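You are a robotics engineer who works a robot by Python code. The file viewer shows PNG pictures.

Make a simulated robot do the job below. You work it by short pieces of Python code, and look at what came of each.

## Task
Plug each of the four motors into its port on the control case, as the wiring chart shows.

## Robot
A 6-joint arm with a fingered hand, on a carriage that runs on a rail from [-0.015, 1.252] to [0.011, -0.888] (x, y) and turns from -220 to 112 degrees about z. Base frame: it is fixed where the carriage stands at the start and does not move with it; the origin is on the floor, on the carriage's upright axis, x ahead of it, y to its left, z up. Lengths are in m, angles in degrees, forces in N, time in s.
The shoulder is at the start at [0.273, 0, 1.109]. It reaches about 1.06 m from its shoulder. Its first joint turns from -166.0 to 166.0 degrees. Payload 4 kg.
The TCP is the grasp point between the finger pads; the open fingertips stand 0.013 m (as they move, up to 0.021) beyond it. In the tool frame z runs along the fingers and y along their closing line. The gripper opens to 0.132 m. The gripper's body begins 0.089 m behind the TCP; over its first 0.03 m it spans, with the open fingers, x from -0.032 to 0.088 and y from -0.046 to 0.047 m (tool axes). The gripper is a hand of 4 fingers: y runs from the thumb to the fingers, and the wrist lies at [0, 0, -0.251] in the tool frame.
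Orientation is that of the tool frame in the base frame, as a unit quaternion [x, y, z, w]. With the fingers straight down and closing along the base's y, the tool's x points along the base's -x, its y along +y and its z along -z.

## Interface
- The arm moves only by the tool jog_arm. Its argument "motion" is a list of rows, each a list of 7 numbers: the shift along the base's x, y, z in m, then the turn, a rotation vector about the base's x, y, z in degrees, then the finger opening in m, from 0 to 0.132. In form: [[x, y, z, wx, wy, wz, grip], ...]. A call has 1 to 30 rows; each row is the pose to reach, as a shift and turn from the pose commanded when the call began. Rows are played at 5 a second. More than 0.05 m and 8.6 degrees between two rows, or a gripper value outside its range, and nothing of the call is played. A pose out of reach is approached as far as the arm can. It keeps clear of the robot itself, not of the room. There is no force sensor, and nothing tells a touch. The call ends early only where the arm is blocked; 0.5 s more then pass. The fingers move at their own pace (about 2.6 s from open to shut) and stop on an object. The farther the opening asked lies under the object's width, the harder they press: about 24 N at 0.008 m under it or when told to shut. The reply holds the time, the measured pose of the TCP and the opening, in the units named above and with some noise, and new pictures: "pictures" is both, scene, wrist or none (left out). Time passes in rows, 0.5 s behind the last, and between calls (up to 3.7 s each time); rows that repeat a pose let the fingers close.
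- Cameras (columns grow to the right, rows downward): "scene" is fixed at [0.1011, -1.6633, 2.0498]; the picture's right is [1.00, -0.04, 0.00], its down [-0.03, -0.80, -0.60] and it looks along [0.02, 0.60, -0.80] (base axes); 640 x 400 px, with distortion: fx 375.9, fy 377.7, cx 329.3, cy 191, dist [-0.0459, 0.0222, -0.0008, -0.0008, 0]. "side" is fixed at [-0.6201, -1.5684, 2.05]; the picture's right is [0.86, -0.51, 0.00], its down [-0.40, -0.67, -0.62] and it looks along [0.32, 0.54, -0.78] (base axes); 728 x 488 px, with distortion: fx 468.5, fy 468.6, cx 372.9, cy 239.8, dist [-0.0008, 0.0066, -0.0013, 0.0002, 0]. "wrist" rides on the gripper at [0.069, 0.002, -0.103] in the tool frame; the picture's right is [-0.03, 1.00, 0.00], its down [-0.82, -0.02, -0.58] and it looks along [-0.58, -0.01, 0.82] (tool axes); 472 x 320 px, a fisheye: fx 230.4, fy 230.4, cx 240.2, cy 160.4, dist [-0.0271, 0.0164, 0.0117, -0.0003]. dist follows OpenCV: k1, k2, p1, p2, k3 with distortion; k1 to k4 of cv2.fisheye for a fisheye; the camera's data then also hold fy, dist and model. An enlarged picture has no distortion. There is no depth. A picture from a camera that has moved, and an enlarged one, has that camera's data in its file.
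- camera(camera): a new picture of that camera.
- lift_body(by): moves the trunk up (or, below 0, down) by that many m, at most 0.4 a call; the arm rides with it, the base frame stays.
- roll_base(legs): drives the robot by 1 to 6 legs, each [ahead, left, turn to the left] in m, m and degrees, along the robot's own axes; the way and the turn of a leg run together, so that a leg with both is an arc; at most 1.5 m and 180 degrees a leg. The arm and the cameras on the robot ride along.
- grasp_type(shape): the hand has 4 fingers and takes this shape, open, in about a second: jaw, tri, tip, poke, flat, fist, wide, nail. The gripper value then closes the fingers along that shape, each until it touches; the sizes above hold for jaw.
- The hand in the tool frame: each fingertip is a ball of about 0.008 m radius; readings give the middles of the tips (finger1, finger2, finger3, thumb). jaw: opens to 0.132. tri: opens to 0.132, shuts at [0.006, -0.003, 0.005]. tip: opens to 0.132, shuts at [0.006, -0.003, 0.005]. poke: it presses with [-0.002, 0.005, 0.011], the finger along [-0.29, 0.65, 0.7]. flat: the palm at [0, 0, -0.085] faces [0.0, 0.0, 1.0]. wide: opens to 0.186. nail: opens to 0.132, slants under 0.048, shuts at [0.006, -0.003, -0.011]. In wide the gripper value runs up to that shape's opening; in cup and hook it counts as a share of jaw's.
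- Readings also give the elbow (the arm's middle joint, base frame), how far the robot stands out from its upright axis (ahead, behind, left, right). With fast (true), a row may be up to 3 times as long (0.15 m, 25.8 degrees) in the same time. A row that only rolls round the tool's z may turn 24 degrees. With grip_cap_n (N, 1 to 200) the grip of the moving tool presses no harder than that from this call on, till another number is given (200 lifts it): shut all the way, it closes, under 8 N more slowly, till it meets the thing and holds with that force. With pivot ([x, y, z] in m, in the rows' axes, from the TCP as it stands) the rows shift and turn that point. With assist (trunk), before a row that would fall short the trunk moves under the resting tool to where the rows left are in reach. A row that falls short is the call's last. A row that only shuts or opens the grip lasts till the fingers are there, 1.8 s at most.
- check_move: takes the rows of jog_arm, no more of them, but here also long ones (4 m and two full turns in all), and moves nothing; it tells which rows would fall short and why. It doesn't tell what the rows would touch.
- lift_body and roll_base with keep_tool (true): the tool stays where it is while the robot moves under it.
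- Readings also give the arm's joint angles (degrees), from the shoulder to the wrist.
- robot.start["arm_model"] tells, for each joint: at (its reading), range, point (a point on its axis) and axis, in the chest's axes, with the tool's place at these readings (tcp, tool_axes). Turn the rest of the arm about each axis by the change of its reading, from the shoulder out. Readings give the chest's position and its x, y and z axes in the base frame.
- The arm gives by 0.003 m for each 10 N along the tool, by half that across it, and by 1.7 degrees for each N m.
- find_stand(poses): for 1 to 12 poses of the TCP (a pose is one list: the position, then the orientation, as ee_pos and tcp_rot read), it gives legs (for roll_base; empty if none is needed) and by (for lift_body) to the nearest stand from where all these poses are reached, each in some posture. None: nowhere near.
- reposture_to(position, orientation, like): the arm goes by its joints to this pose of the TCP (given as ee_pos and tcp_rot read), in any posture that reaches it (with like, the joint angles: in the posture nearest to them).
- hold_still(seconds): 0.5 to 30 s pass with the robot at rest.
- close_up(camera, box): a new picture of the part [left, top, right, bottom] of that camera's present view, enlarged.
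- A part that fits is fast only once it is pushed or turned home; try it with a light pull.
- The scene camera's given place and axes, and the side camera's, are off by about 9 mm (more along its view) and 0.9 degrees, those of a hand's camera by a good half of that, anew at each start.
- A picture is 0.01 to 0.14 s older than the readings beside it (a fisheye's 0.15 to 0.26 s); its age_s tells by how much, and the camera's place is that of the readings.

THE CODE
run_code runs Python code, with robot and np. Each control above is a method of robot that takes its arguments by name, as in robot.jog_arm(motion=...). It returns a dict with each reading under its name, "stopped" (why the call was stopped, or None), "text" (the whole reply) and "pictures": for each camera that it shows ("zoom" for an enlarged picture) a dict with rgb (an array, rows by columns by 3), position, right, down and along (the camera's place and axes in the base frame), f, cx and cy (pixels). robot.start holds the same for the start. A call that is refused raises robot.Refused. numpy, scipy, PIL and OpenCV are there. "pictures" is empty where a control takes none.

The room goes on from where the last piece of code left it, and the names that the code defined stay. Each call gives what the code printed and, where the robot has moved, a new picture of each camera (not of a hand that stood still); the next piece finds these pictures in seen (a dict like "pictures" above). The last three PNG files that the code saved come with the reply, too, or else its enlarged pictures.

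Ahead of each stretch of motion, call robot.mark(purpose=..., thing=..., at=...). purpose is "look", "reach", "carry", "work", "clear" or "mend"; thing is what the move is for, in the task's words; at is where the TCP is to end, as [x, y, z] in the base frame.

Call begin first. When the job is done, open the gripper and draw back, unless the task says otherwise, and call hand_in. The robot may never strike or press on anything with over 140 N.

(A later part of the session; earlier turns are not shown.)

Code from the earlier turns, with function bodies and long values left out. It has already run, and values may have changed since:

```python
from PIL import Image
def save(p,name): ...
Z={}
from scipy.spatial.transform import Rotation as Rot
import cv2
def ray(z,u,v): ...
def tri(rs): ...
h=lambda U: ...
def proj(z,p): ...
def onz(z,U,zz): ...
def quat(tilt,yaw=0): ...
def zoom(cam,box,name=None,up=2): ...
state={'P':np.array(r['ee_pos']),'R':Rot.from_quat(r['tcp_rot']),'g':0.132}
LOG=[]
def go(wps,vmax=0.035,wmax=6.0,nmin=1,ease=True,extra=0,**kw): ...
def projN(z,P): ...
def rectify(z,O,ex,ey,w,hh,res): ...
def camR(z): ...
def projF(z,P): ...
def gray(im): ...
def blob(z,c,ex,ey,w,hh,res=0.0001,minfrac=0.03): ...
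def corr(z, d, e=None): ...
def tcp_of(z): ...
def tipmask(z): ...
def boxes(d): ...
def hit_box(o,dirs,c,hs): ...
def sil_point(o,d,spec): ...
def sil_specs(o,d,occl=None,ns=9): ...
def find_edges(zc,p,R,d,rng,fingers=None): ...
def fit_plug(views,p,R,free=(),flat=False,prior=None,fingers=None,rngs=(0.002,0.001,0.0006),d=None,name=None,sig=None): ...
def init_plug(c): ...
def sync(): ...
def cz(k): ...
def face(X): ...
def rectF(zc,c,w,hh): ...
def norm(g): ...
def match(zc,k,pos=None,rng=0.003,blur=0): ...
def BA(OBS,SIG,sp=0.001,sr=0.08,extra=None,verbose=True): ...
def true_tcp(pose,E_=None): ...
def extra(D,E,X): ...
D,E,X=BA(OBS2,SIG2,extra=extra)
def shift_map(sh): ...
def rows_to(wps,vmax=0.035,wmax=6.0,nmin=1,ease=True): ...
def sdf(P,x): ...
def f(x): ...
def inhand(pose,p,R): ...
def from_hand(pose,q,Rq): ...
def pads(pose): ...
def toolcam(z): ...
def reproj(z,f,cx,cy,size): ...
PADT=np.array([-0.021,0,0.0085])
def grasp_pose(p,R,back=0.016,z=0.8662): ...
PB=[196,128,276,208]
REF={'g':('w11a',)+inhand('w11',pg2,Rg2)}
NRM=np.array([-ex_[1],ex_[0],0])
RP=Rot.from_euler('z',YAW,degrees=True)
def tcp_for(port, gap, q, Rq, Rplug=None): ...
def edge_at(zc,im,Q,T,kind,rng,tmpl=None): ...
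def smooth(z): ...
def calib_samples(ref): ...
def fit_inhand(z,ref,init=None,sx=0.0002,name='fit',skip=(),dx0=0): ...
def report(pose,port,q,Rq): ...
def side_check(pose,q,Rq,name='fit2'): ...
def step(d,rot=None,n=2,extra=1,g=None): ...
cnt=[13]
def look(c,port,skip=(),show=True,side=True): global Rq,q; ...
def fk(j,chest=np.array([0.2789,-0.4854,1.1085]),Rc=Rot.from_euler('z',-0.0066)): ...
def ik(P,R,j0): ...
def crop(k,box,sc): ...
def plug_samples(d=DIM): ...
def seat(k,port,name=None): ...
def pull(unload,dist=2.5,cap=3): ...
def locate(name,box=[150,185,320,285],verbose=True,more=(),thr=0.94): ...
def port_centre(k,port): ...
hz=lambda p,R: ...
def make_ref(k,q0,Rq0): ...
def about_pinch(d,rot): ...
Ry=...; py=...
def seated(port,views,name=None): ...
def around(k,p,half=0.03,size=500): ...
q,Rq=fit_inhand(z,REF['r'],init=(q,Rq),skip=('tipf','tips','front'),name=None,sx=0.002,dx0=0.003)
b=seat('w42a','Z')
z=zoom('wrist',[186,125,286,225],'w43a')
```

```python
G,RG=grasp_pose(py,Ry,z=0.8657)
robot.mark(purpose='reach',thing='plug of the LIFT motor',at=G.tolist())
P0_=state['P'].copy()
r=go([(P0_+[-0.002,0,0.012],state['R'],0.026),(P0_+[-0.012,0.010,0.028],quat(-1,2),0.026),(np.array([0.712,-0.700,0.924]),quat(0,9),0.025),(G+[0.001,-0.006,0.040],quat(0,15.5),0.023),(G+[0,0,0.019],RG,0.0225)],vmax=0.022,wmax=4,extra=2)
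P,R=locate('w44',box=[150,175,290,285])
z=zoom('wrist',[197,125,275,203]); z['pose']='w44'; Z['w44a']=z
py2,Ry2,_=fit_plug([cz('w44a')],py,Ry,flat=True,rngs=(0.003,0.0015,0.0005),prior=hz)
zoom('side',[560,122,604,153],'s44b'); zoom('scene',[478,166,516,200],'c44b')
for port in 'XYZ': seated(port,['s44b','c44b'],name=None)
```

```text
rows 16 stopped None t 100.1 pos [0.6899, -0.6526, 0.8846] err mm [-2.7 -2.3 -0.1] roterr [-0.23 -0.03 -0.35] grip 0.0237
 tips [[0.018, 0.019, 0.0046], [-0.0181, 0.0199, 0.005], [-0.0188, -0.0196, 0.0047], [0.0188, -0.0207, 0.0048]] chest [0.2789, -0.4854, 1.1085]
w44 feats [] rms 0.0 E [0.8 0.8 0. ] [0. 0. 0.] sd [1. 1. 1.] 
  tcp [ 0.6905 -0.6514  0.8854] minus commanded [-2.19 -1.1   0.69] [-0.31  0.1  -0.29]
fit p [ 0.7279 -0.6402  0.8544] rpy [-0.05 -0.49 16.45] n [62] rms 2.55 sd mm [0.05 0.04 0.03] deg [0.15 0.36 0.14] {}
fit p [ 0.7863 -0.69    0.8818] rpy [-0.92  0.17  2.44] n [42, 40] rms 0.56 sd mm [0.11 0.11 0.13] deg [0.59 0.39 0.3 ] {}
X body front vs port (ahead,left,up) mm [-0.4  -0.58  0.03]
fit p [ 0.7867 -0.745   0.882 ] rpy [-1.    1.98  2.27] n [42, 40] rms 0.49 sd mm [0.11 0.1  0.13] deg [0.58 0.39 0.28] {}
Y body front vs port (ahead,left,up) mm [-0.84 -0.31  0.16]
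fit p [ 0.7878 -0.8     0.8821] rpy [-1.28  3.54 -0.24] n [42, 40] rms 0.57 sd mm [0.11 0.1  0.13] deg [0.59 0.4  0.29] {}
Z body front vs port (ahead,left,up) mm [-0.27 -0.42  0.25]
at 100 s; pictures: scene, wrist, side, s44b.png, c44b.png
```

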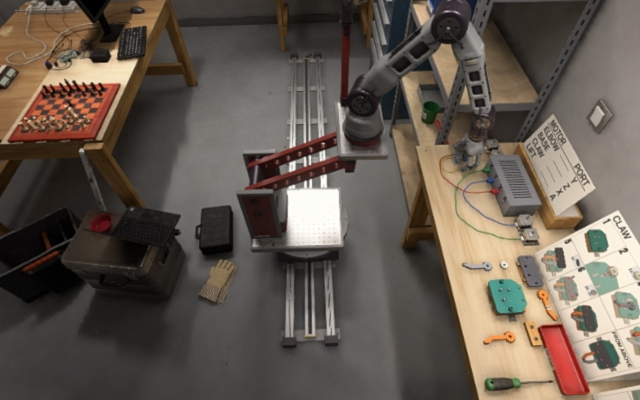

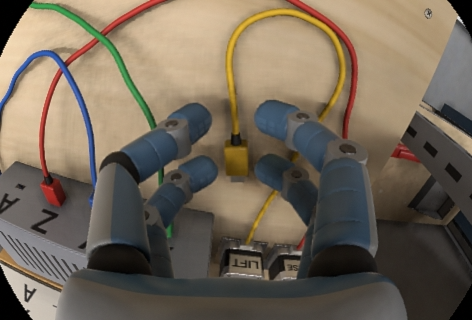

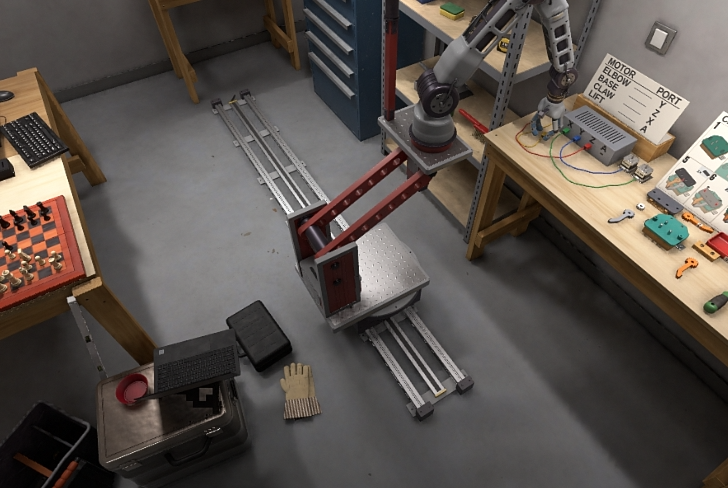

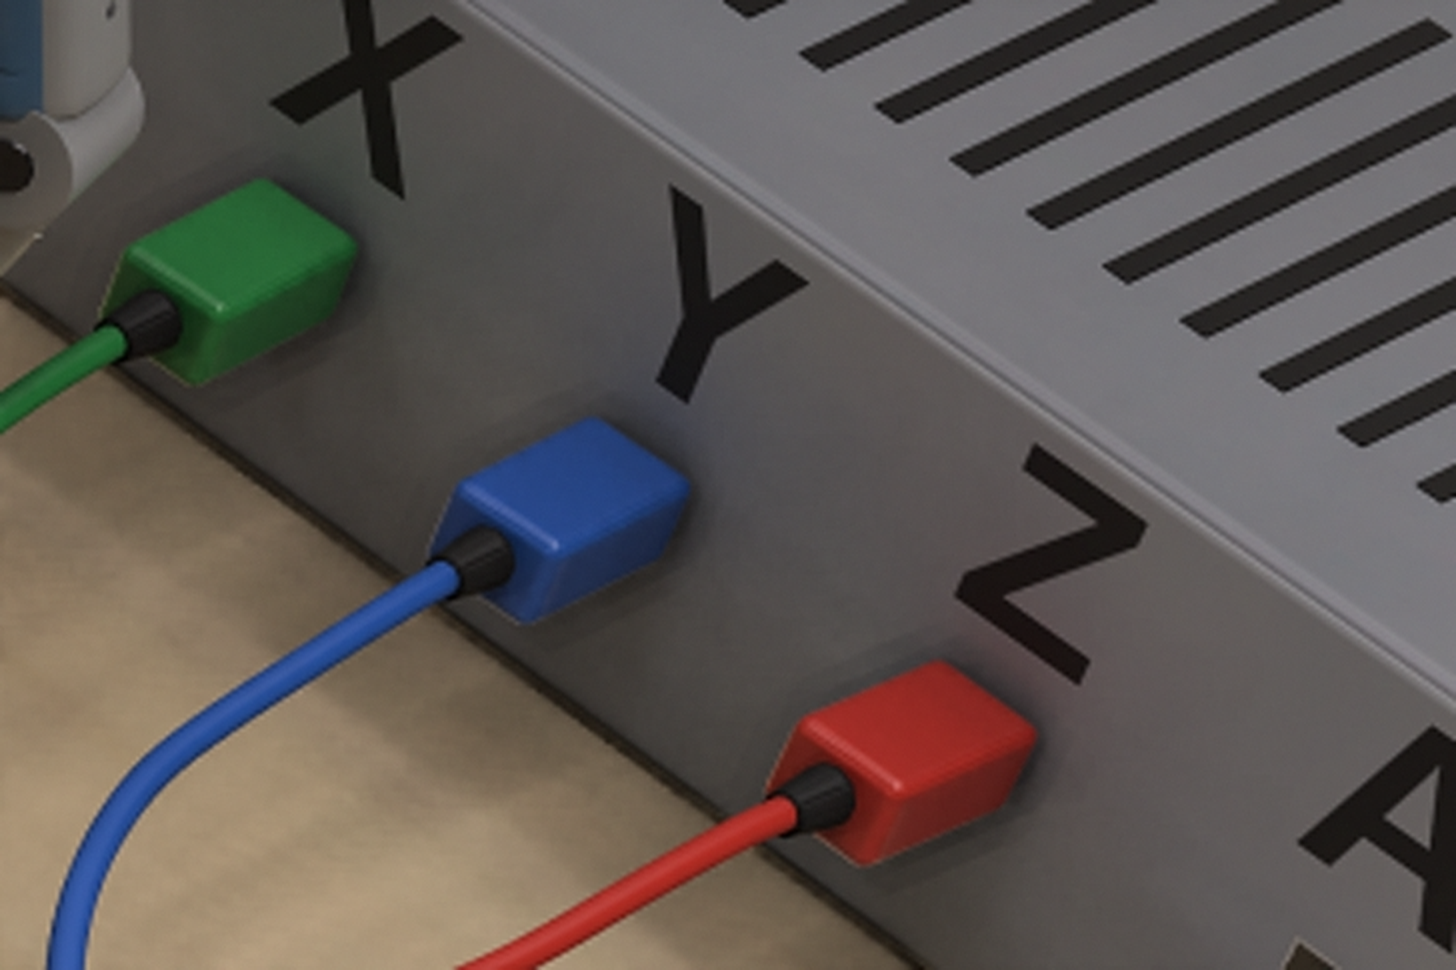

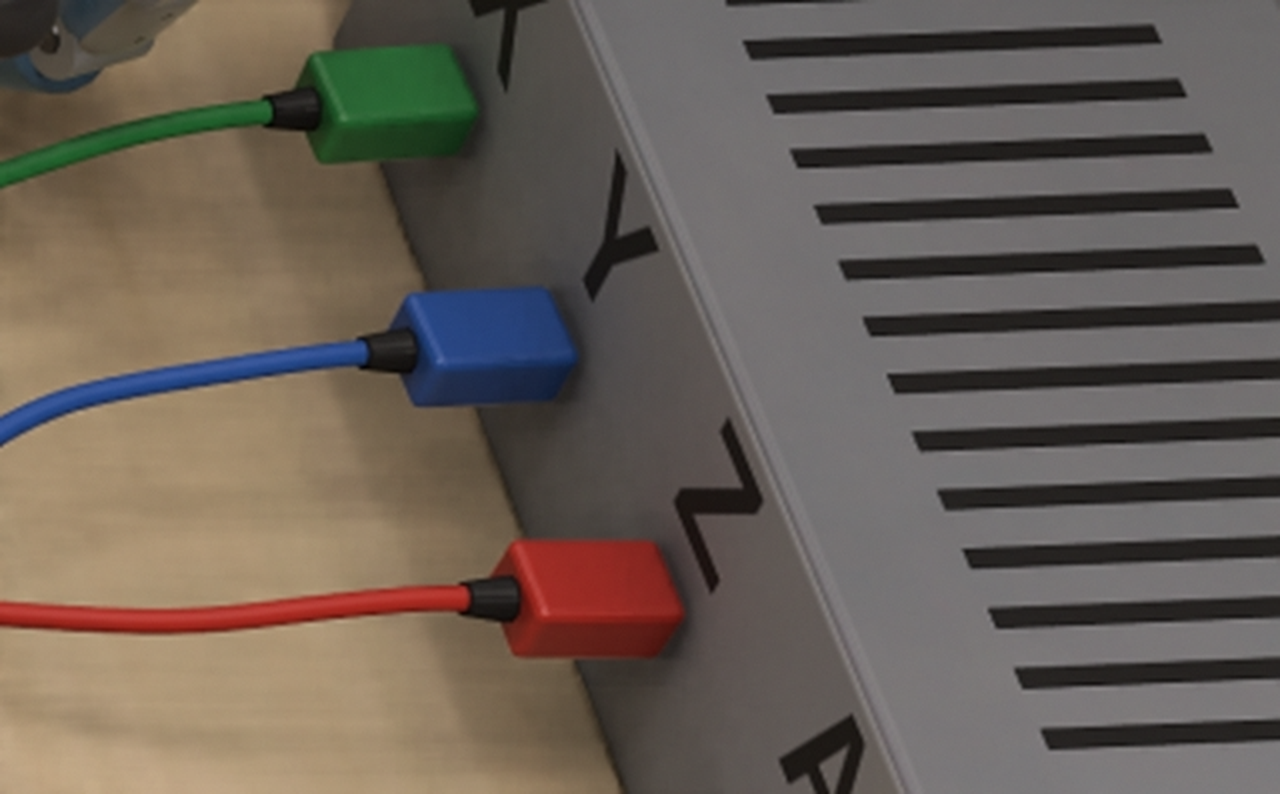

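```python
print(state['P'], P, R.as_quat(), py2, cnt)
```

```text
[ 0.6926427  -0.65028524  0.8847    ] [ 0.69045156 -0.65138545  0.88539156] [-0.14345569  0.98965265 -0.00256475 -0.00123582] [ 0.72789157 -0.64018285  0.85436439] [42]
at 100 s; pictures: none, as the robot has not moved
```

```python
G,RG=grasp_pose(py2,Ry2,z=0.8657); print(G, RG.as_euler('xyz',degrees=True), R.as_euler('xyz',degrees=True), state['R'].as_euler('xyz',degrees=True), state['g'], hz)
r=robot.camera(camera='wrist')
from PIL import Image
Image.fromarray(r['pictures']['wrist']['rgb']).resize((944,640),Image.LANCZOS).save('wv.png')
r=robot.camera(camera='side')
zz=zoom('side',[480,60,680,194],'sv')
```

```text
[ 0.69251971 -0.65104322  0.8657    ] [-180.            0.         -163.55112422] [-179.7294553    -0.18231094 -163.50463905] [-180.            0.         -163.21275396] 0.0225 <function <lambda> at 0x7f976b1c7920>
at 100 s; pictures: wv.png, sv.png
```

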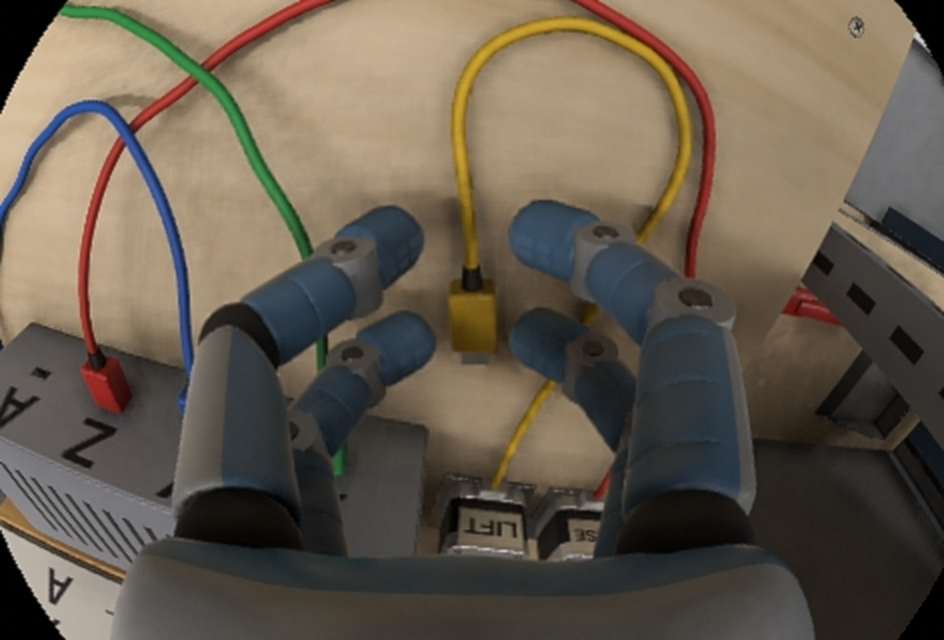

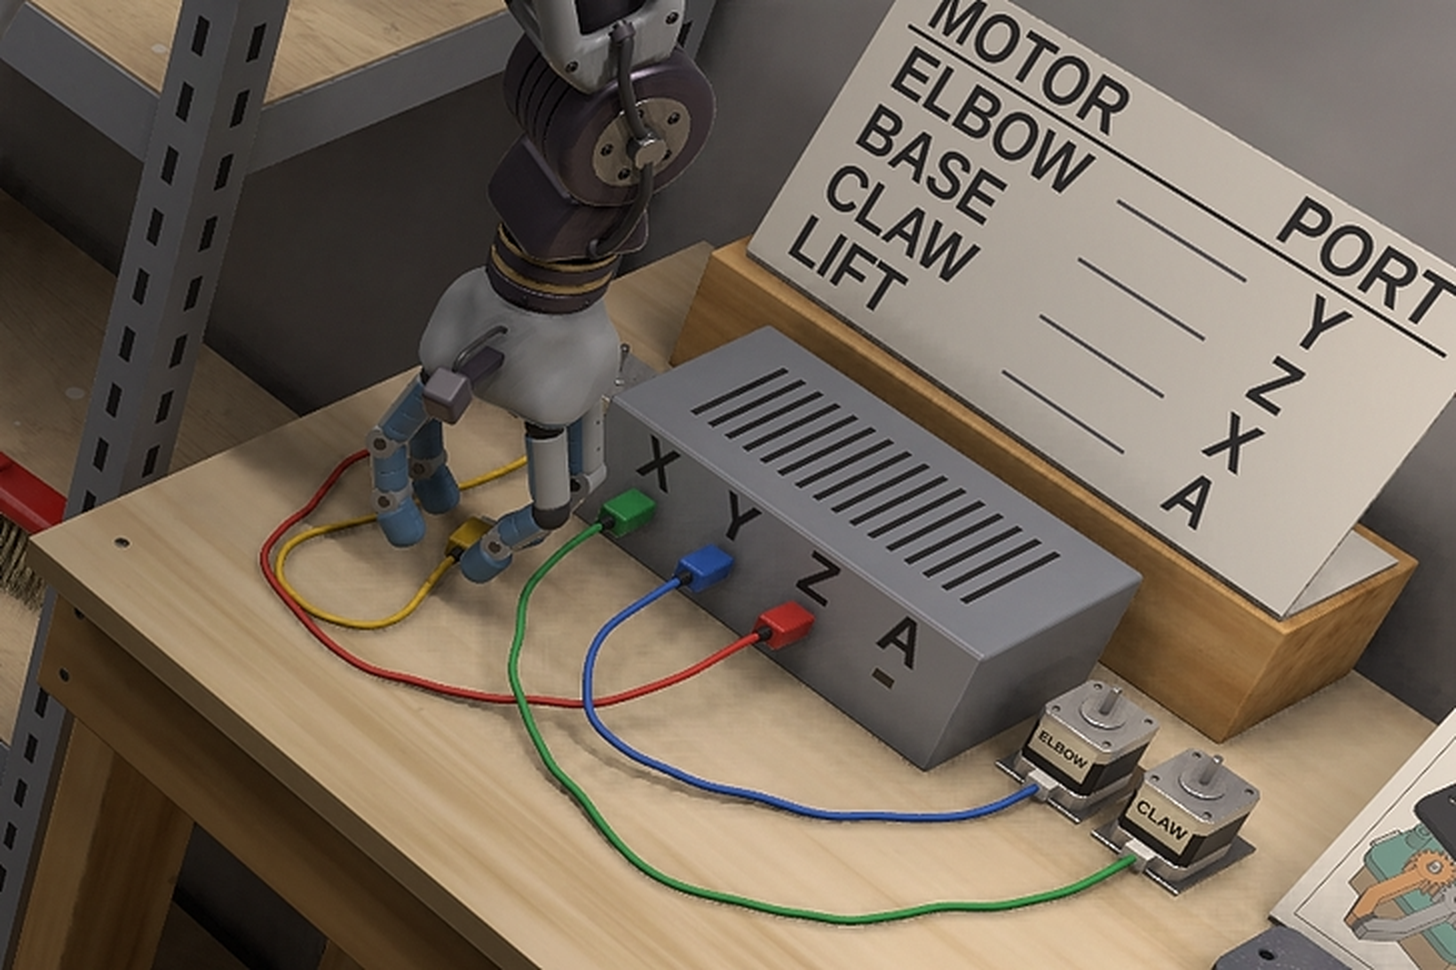

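```python
r=state['r']; print(r['fingertips'], r['ee_pos'])
zw=zoom('wrist',[196,70,356,270]); zw['pose']='w44' if 'w44' in Z else None
print([k for k in Z if k.startswith('w4')], [k for k in E if k.startswith('w4')])
```

```text
[[0.018, 0.019, 0.0046], [-0.0181, 0.0199, 0.005], [-0.0188, -0.0196, 0.0047], [0.0188, -0.0207, 0.0048]] [0.6899, -0.6526, 0.8846]
['w4', 'w4b', 'w4c', 'w4d', 'w40', 'w40a', 'w41', 'w41a', 'w42', 'w42a', 'w43a', 'w44', 'w44a'] ['w4', 'w40', 'w41', 'w42', 'w44']
at 100 s; pictures: 262_zoom.png
```

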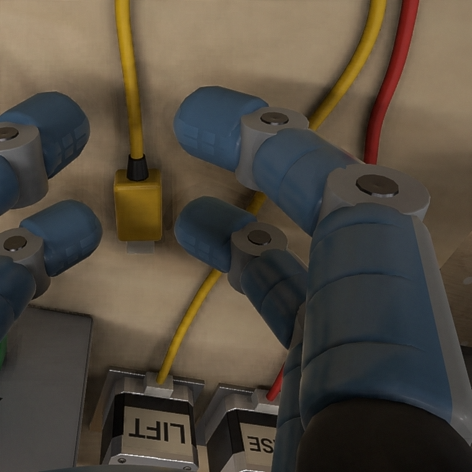

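```python
zc=cz(zw); im=cv2.resize(zw['rgb'],None,fx=2,fy=2,interpolation=cv2.INTER_CUBIC)
for t in r['fingertips']:
    c=G+RG.apply(t); c[2]=0.850
    pts=np.array([proj(zc,c+0.008*np.array([np.cos(a),np.sin(a),0])) for a in np.linspace(0,2*np.pi,30)])*2
    cv2.polylines(im,[pts.astype(np.int32)],True,(255,0,255),1)
Image.fromarray(im).save('ov.png')
print(PADT)
```

```text
[-0.021   0.      0.0085]
at 100 s; pictures: ov.png
```

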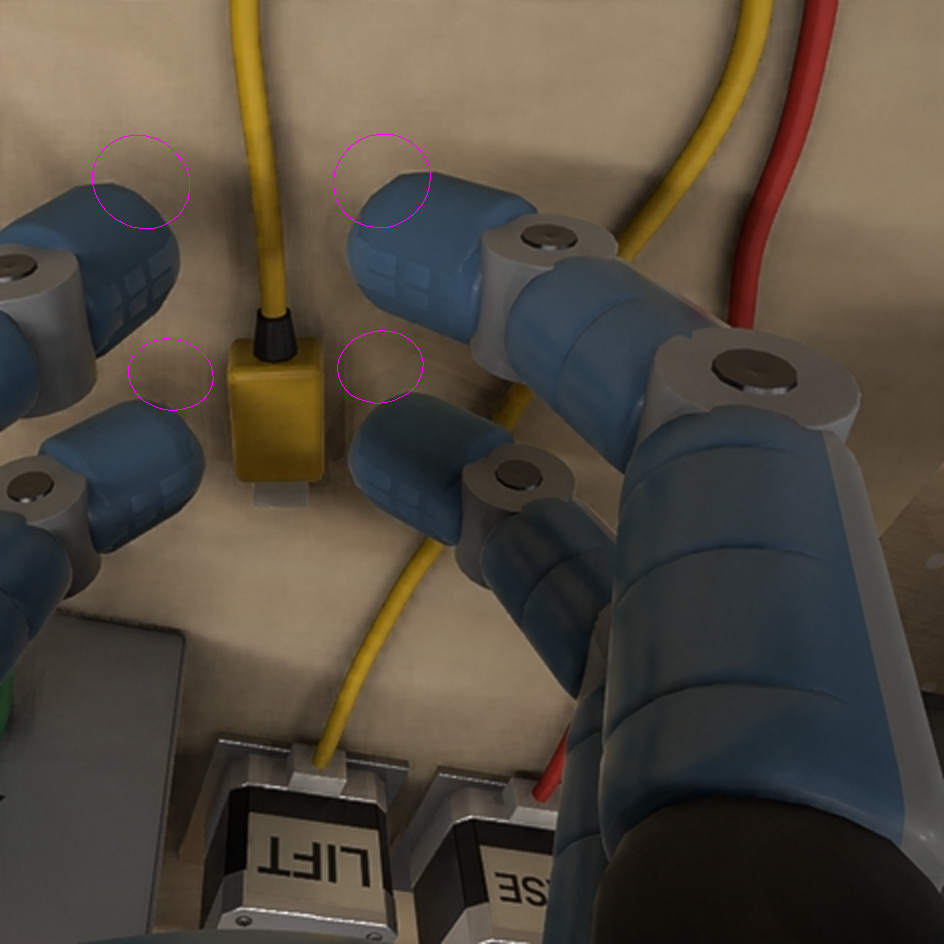

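```python
state['P'],state['R']=P,R
robot.mark(purpose='reach',thing='yellow LIFT plug',at=[float(v) for v in G])
go([(G,RG,0.0225)],vmax=0.008,extra=2)
P,R=locate('w45')
z=zoom('wrist',PB,'w45a'); z['pose']='w45'
p_,R_,_=fit_plug([cz('w45a')],py2,Ry2,flat=True,prior=hz,name='f45')
print(inhand('w45',p_,R_)[0], (inhand('w45',p_,R_)[1]*quat(0)).as_euler('xyz',degrees=True))
```

```text
rows 6 stopped None t 101.4 pos [0.6929, -0.6495, 0.8654] err mm [ 0.4  1.5 -0.3] roterr [0.11 0.02 0.1 ] grip 0.0237
 tips [[0.018, 0.019, 0.0046], [-0.0181, 0.0199, 0.005], [-0.0188, -0.0196, 0.0047], [0.0188, -0.0207, 0.0048]] chest [0.2789, -0.4854, 1.1085]
w45 feats [] rms 0.0 E [0.8 0.8 0. ] [0. 0. 0.] sd [1. 1. 1.] 
  tcp [ 0.6936 -0.6491  0.8657] minus commanded [1.03 1.95 0.03] [0.22 0.04 0.07]
fit p [ 0.7279 -0.6403  0.8544] rpy [ 0.13 -0.32 16.34] n [61] rms 2.62 sd mm [0.05 0.05 0.03] deg [0.26 0.26 0.17] {}
[-0.03540149 -0.00139641  0.01137089] [ 0.09716902 -0.29100994  0.18216313]
at 101 s; pictures: scene, wrist, side, w45a.png, f45.png
```

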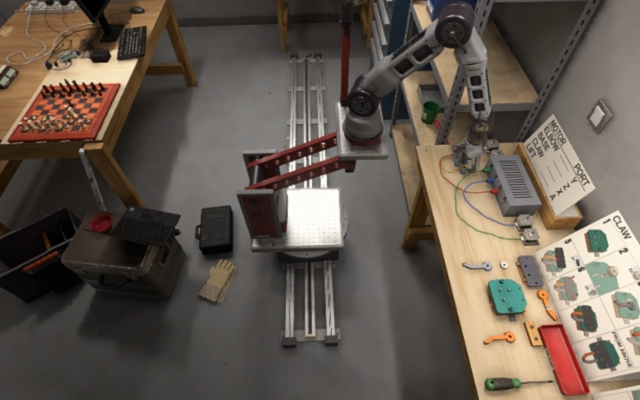

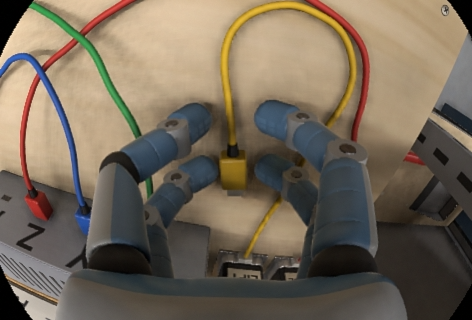

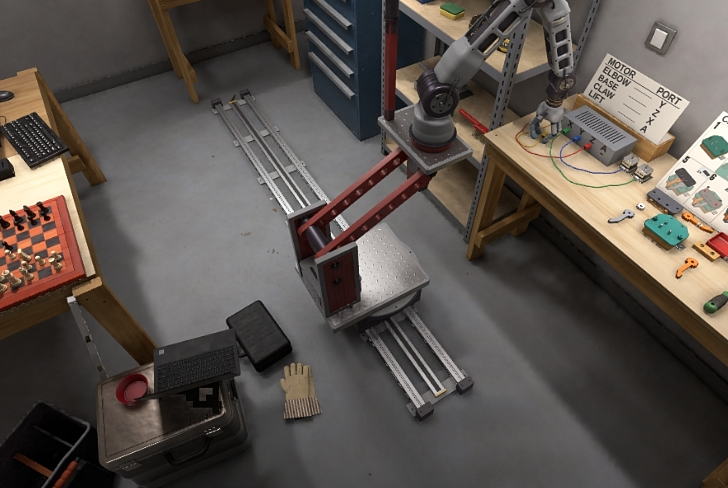

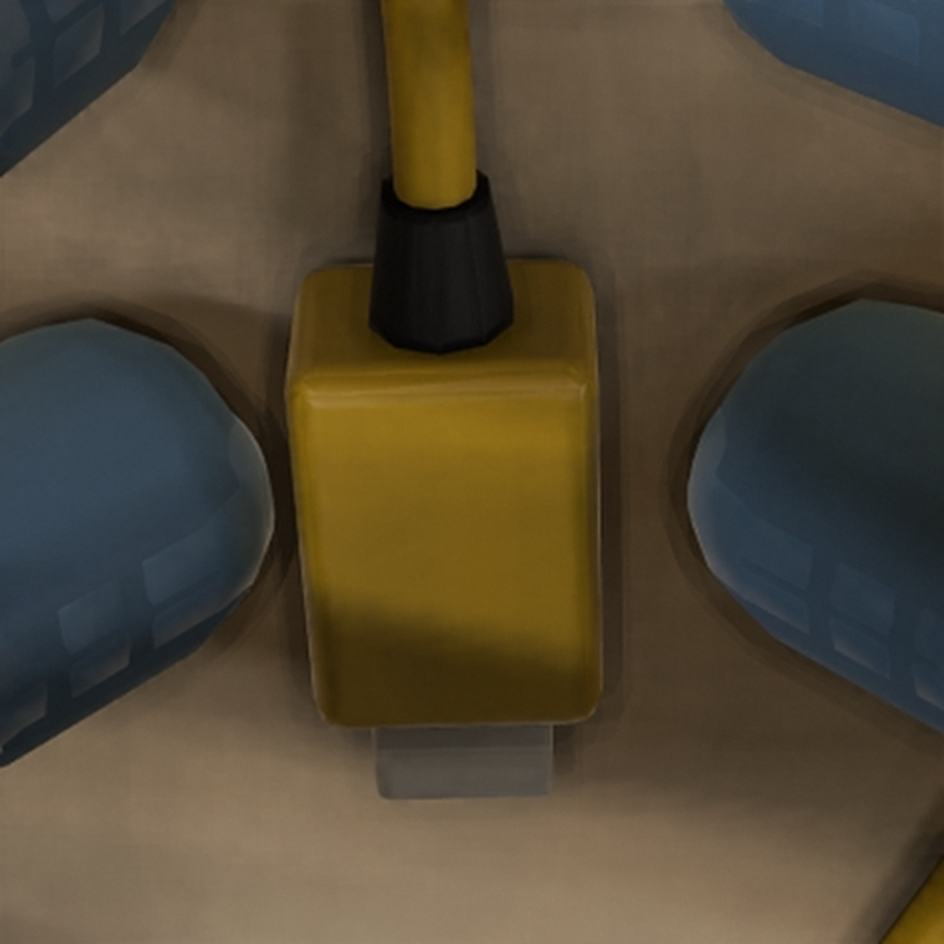

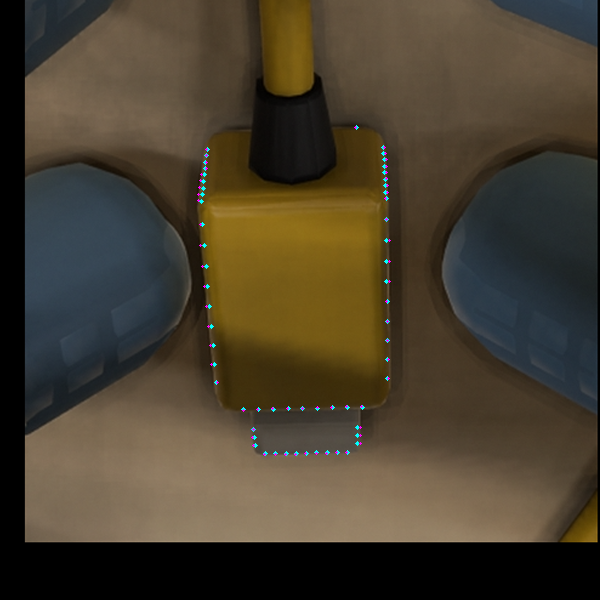

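```python
REF['y']=make_ref('w45a',*inhand('w45',p_,R_))
print(REF['y'][1])
py3,Ry3=p_,R_
state['P'],state['R']=P,R
G,RG=grasp_pose(py3,Ry3,back=0.0163,z=0.8657); print((G-P)*1e3)
d=G-state['P']; w=np.degrees((RG*state['R'].inv()).as_rotvec())
print(d,w)
rows=[list(map(float,np.r_[d*0.6,w*0.6,0.0225])),list(map(float,np.r_[d,w,0.0225])),list(map(float,np.r_[d,w,0.008])),list(map(float,np.r_[d,w,0.008])),list(map(float,np.r_[d,w,0.008]))]
r=robot.jog_arm(motion=rows,pictures='none'); state['P'],state['R'],state['g'],state['r']=G,RG,0.008,r; LOG.append(r)
print(r['stopped'],r['ee_pos'],r['grip_width'],r['fingertips'])
cnt[0]=46
P,R=locate('w46')
z=zoom('wrist',[196,135,276,215],'w46a'); z['pose']='w46'; Z['w46a']=z
q,Rq=fit_inhand(z,REF['y'],init=(np.array([-0.0374,0.0004,0.0115]),REF['y'][2]),name=None,skip=())
print(q,(quat(0)*Rq).as_euler('xyz',degrees=True))
```

```text
fit p [-0.0355 -0.0014  0.0115] rpy [ 1.7979e+02  3.0000e-02 -1.7988e+02] n [61] rms 2.76 sd mm [0.05 0.05 0.04] deg [0.07 0.08 0.16] {}
[-0.03551896 -0.00140045  0.01152757]
[-1.35144632 -2.1037834  -0.02595754]
[-1.35144632e-03 -2.10378340e-03 -2.59575428e-05] [-0.22265645 -0.03710696 -0.18335353]
None [0.6921, -0.6536, 0.865] 0.0087 [[0.0176, 0.0034, 0.0024], [-0.0174, 0.0132, 0.0043], [-0.0184, -0.0144, 0.0052], [0.0186, -0.0067, 0.0031]]
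w46 feats [] rms 0.0 E [0.8 0.8 0. ] [0. 0. 0.] sd [1. 1. 1.] 
  tcp [ 0.6924 -0.6531  0.8671] minus commanded [ 0.22 -1.92  1.44] [0.32 0.05 0.18]
inhand q [-37.65   0.73  11.29] rpy [ 1.34 -0.59  0.49] pinch shift [-2.1   1.9  -0.09] sd [0.18 0.03 0.19] [0.42 0.13 0.05] {'tipf': (9, 0.14), 'tips': (10, 0.57), 'front': (9, 1.13), 'rearb': (6, 0.6), 'necks': (12, 0.22), 'neckb': (8, 0.1)}
[-0.03764689  0.00073242  0.01128687] [ 1.34155132 -0.5944946   0.48658508]
at 104 s; pictures: scene, wrist, side, w46a.png
```

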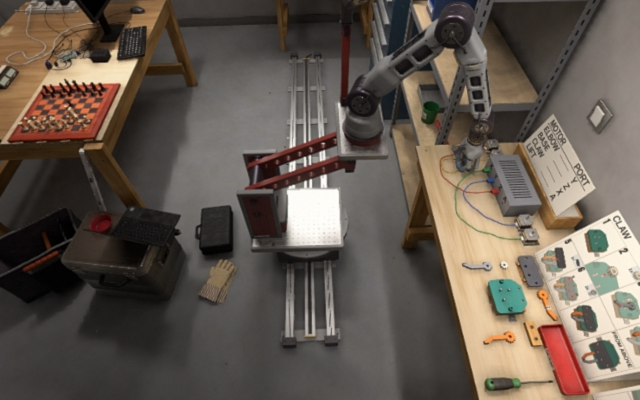

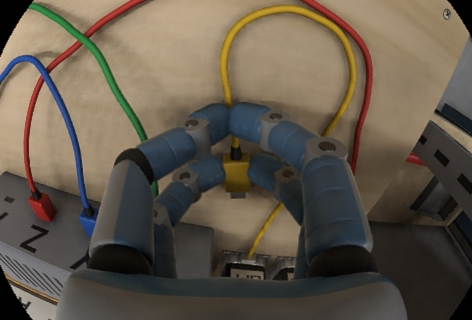

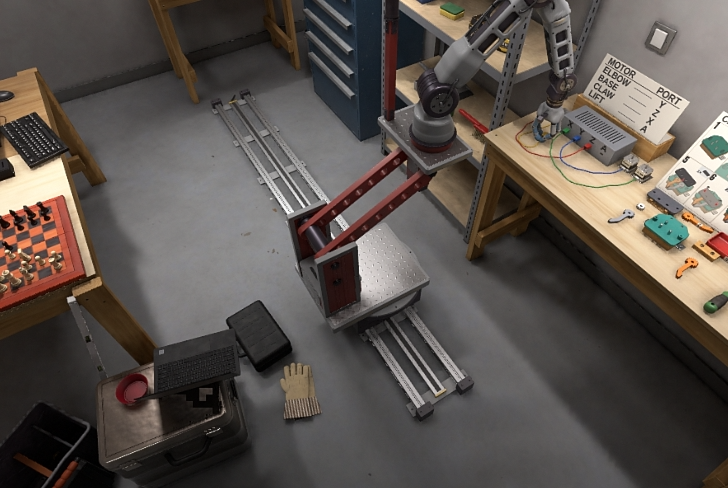

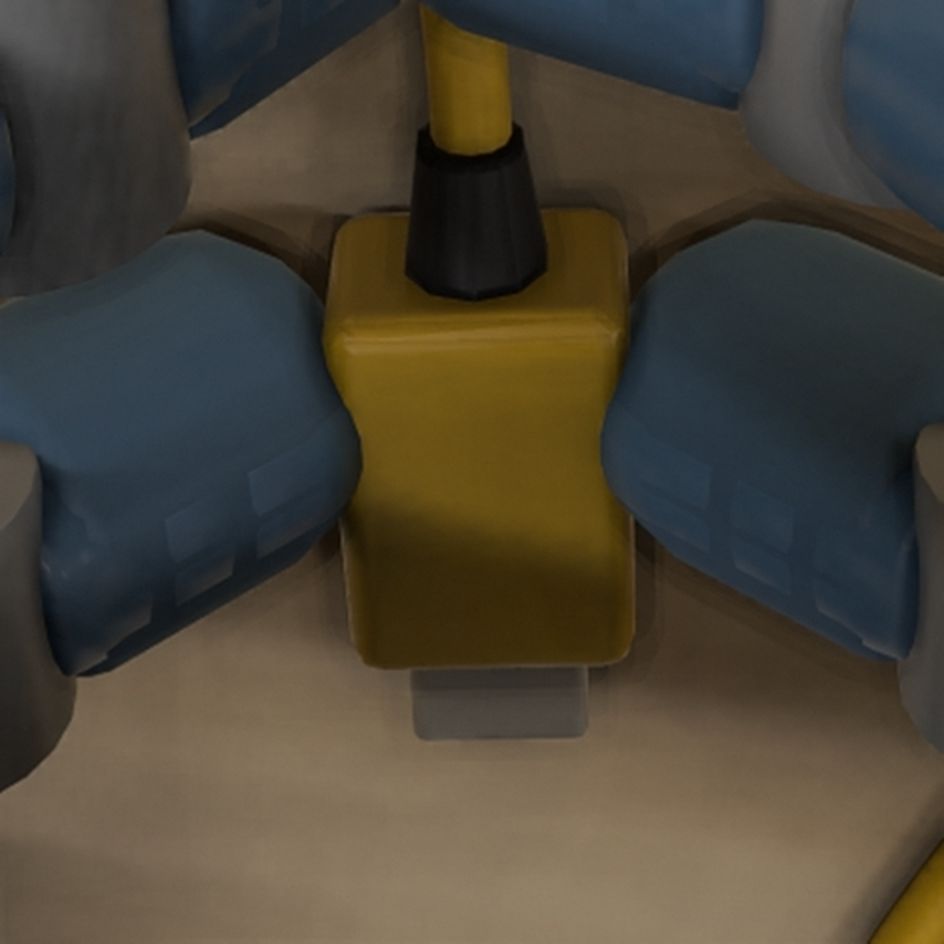

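```python
q=np.array([-0.0376,0.0006,0.0116]); Rq=quat(0).inv()*Rot.from_euler('xyz',[0.5,-2.0,0.3],degrees=True)
S,RS=tcp_for('A',0.0055,q,Rq); print(S,(RS*quat(0).inv()).as_euler('xyz',degrees=True))
robot.mark(purpose='carry',thing='yellow LIFT plug to port A',at=[float(v) for v in S])
from scipy.spatial.transform import Slerp
sl=Slerp([0,1],Rot.concatenate([state['R'],RS]))
g=0.008
wps=[([0.6935,-0.654,0.895],sl(0.1),g),([0.703,-0.688,0.922],sl(0.4),g),([0.718,-0.79,0.924],sl(0.85),g),([0.7255,-0.843,0.917],RS,g),(S+[-0.008,0,0.004],RS,g),(S,RS,g)]
rows,_=rows_to(wps,vmax=0.022); print(len(rows)); 
c=robot.check_move(motion=rows); print(c['text'][:300])
for rw in rows: print((state['P']+rw[:3]).round(4))
```

```text
[ 0.73701932 -0.85550212  0.89470795] [-0.51077327  1.99727685  0.38115189]
18
every row is in reach
fingertips at the last pose, as now bent (base frame): [[0.718, -0.855, 0.891], [0.753, -0.843, 0.887], [0.754, -0.871, 0.887], [0.717, -0.865, 0.891]]
[ 0.6922 -0.6512  0.8684]
[ 0.6924 -0.6515  0.8758]
[ 0.6928 -0.6525  0.8864]
[ 0.6938 -0.6549  0.8979]
[ 0.6971 -0.6653  0.9109]
[ 0.7018 -0.6827  0.921 ]
[ 0.7054 -0.7006  0.9226]
[ 0.7087 -0.721   0.9232]
[ 0.7117 -0.7431  0.9237]
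[ 0.7147 -0.7657  0.9239]
[ 0.7176 -0.7872  0.924 ]
[ 0.7204 -0.8082  0.9232]
[ 0.7229 -0.8276  0.9208]
[ 0.7252 -0.8418  0.9174]
[ 0.7269 -0.8516  0.908 ]
[ 0.729  -0.8555  0.8987]
[ 0.7344 -0.8555  0.8956]
[ 0.737  -0.8555  0.8947]
at 104 s; pictures: scene, wrist, side
```

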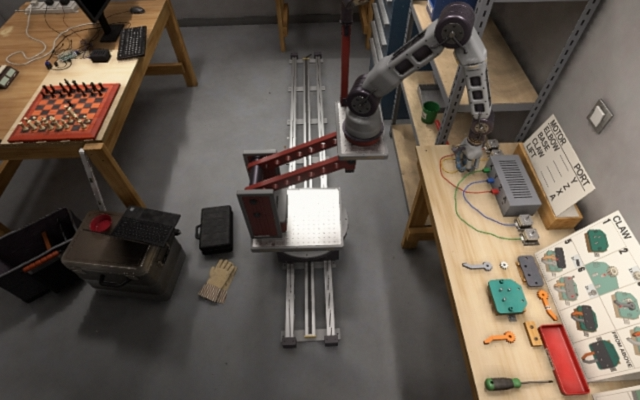

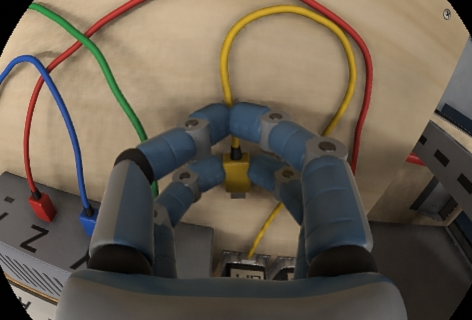

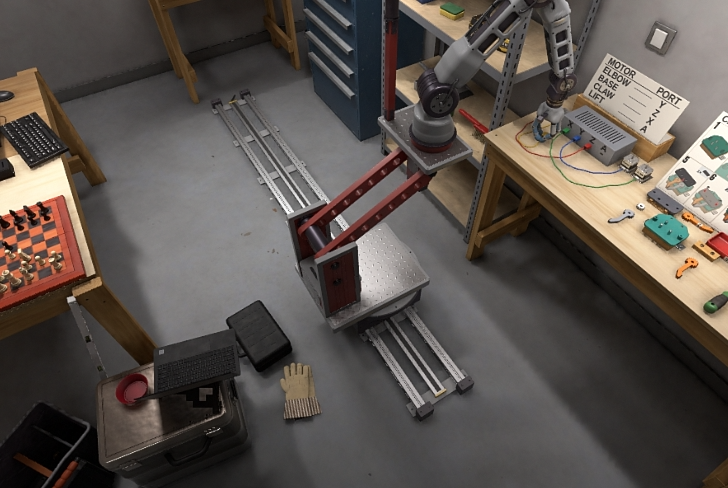

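```python
go(wps,vmax=0.02,extra=3)
look('y','A')
zz=zoom('side',[520,95,640,175],'sv')
```

```text
rows 23 stopped None t 109.1 pos [0.7351, -0.858, 0.8908] err mm [-1.9 -2.5 -3.9] roterr [ 0.06 -0.05  0.07] grip 0.0082
 tips [[0.0179, 0.012, 0.0057], [-0.0178, 0.0142, 0.0061], [-0.0175, -0.014, 0.0058], [0.0189, -0.0119, 0.005]] chest [0.2789, -0.4854, 1.1085]
w47 feats ['Atl', 'Atr', 'Abl', 'Abr'] rms 0.34 E [ 1.22  1.27 -0.09] [-0.01  0.    0.  ] sd [0.48 0.26 0.36] 
  tcp [ 0.7371 -0.8562  0.8927] minus commanded [ 0.04 -0.73 -1.99] [ 0.06 -0.03  0.14]
inhand q [-37.76  -0.13  10.92] rpy [ 0.11 -3.35 -1.87] pinch shift [-2.1   1.71  0.24] sd [0.19 0.03 0.21] [0.58 0.19 0.09] {'tipf': (9, 0.33), 'tips': (10, 0.97), 'front': (9, 1.41), 'rearb': (6, 0.58), 'necks': (12, 0.22), 'neckb': (8, 0.52)}
tip vs port (ahead,left,up) mm [-5.29 -1.67 -1.07] plug rpy vs port [-0.4  -1.4  -2.02]
side camera: shift along the hand camera ray, mm [(0, 1.11), (0, 1.1), (0, 1.34), (0, 1.05), (0, 1.14), (1, 0.92), (1, 1.78), (1, 2.1), (1, 1.7)]
at 109 s; pictures: scene, wrist, side, w47a.png, sv.png
```

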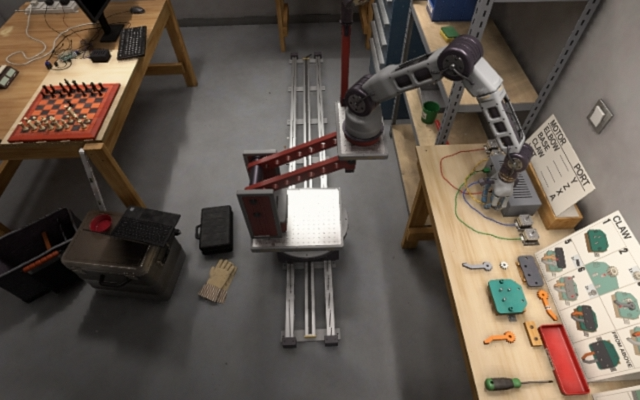

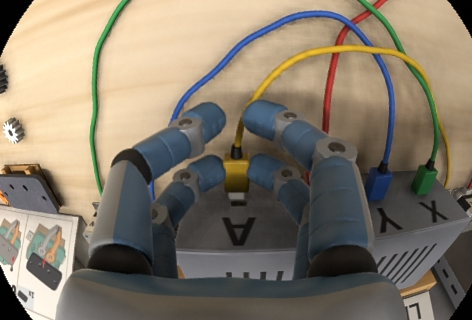

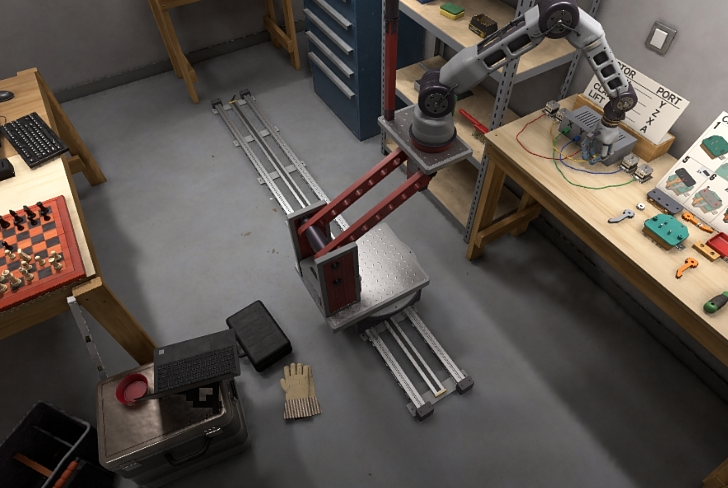

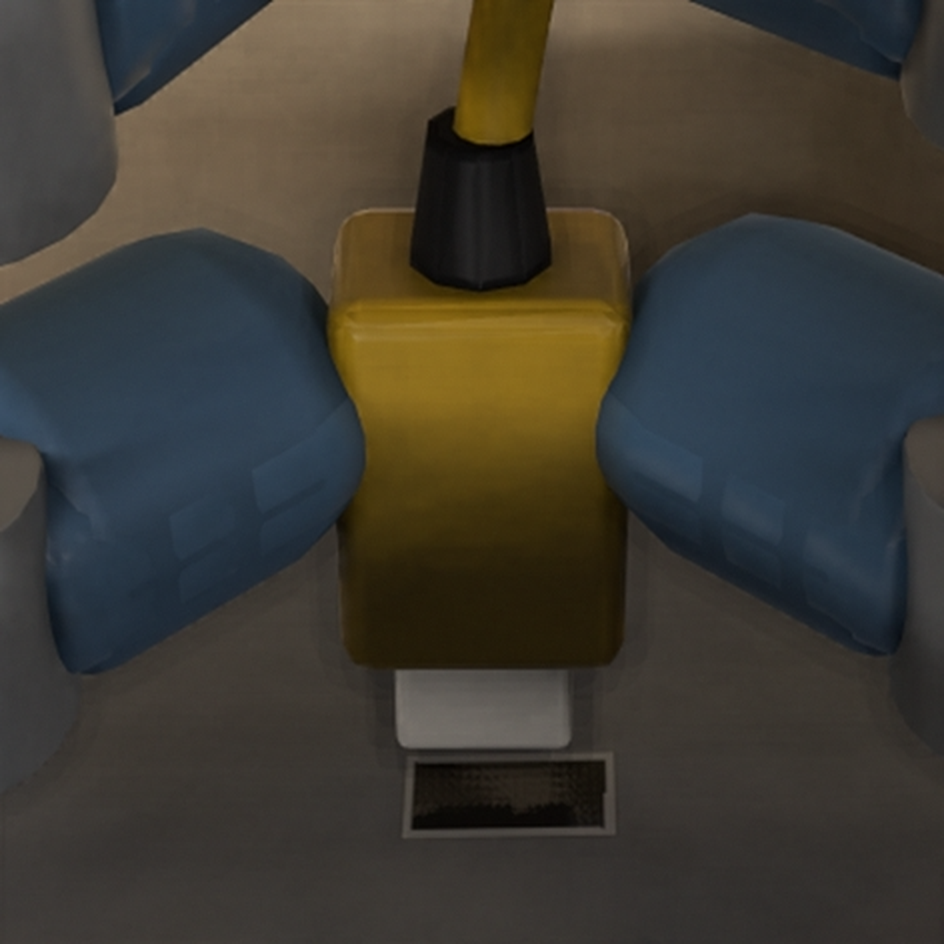

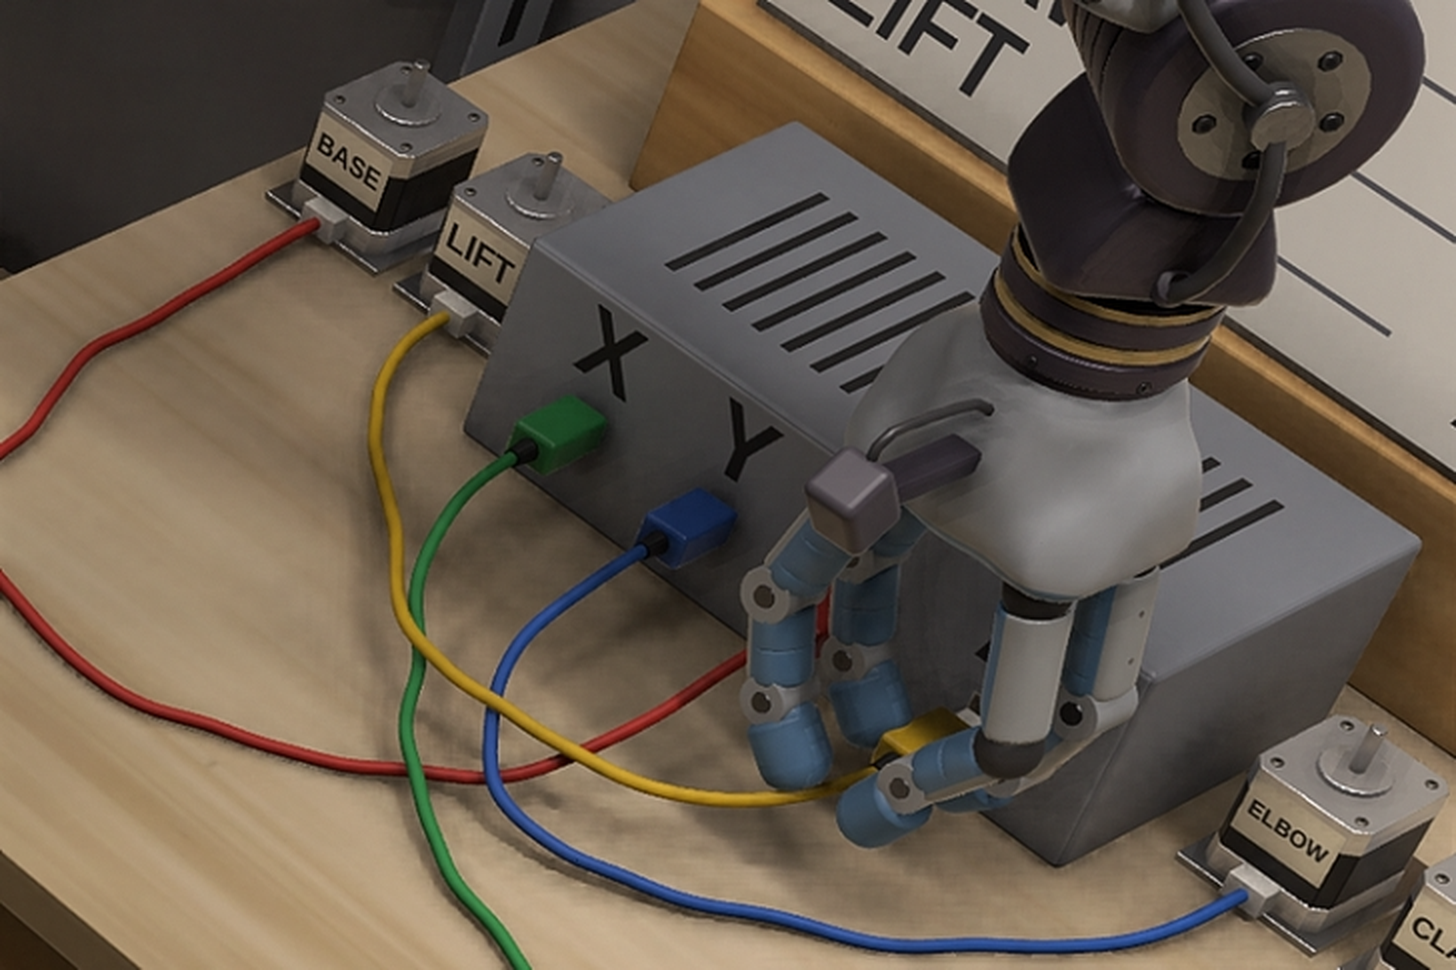

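```python
state['P'],state['R']=true_tcp('w47')
Rp=RP*Rot.from_euler('xyz',[0,-0.6,0],degrees=True)
S,RS=tcp_for('A',0.0015,q,Rq,Rplug=Rp); S=S+[0,0,-0.0003]
print((S-state['P'])*1e3,(RS*quat(0).inv()).as_euler('xyz',degrees=True))
robot.mark(purpose='work',thing='yellow LIFT plug into port A',at=[float(v) for v in tcp_for('A',-0.009,q,Rq,Rplug=Rp)[0]])
go([(S,RS,0.008)],vmax=0.004,nmin=3,extra=2)
look('y','A')
print(port_centre('w48a','A'))
```

```text
[ 3.96698394 -0.01179297  1.40506153] [-0.02296545  2.75207166  2.5692204 ]
rows 5 stopped None t 110.4 pos [0.7418, -0.8581, 0.8934] err mm [ 0.8 -1.9 -0.7] roterr [-0.37 -0.24 -0.15] grip 0.0082
 tips [[0.0179, 0.012, 0.0057], [-0.0178, 0.0142, 0.0061], [-0.0184, -0.0133, 0.0061], [0.0189, -0.0119, 0.005]] chest [0.2789, -0.4854, 1.1085]
w48 feats ['Atl', 'Atr', 'Abl', 'Abr'] rms 0.4 E [ 1.35  0.58 -0.04] [-0.02 -0.   -0.01] sd [0.48 0.26 0.38] 
  tcp [ 0.7422 -0.8561  0.895 ] minus commanded [1.21 0.12 0.84] [-0.4  -0.26 -0.35]
inhand q [-37.56   0.    11.13] rpy [-0.07 -1.86 -1.6 ] pinch shift [-1.96  1.77  0.07] sd [0.19 0.02 0.21] [0.57 0.17 0.07] {'tipf': (9, 0.32), 'tips': (10, 0.5), 'front': (9, 0.78), 'rearb': (6, 1.04), 'necks': (12, 0.27), 'neckb': (8, 0.49)}
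tip vs port (ahead,left,up) mm [-0.43 -0.11  0.3 ] plug rpy vs port [-0.57  0.63 -0.08]
side camera: shift along the hand camera ray, mm [(0, 1.1), (0, 1.13), (0, 1.75), (0, 1.83), (0, 1.54), (1, 0.16), (1, 0.8), (1, 0.93), (1, 0.79)]
rim left/right/top -4.74 5.16 3.31 centre left -0.21
None
at 112 s; pictures: scene, wrist, side, w48a.png
```

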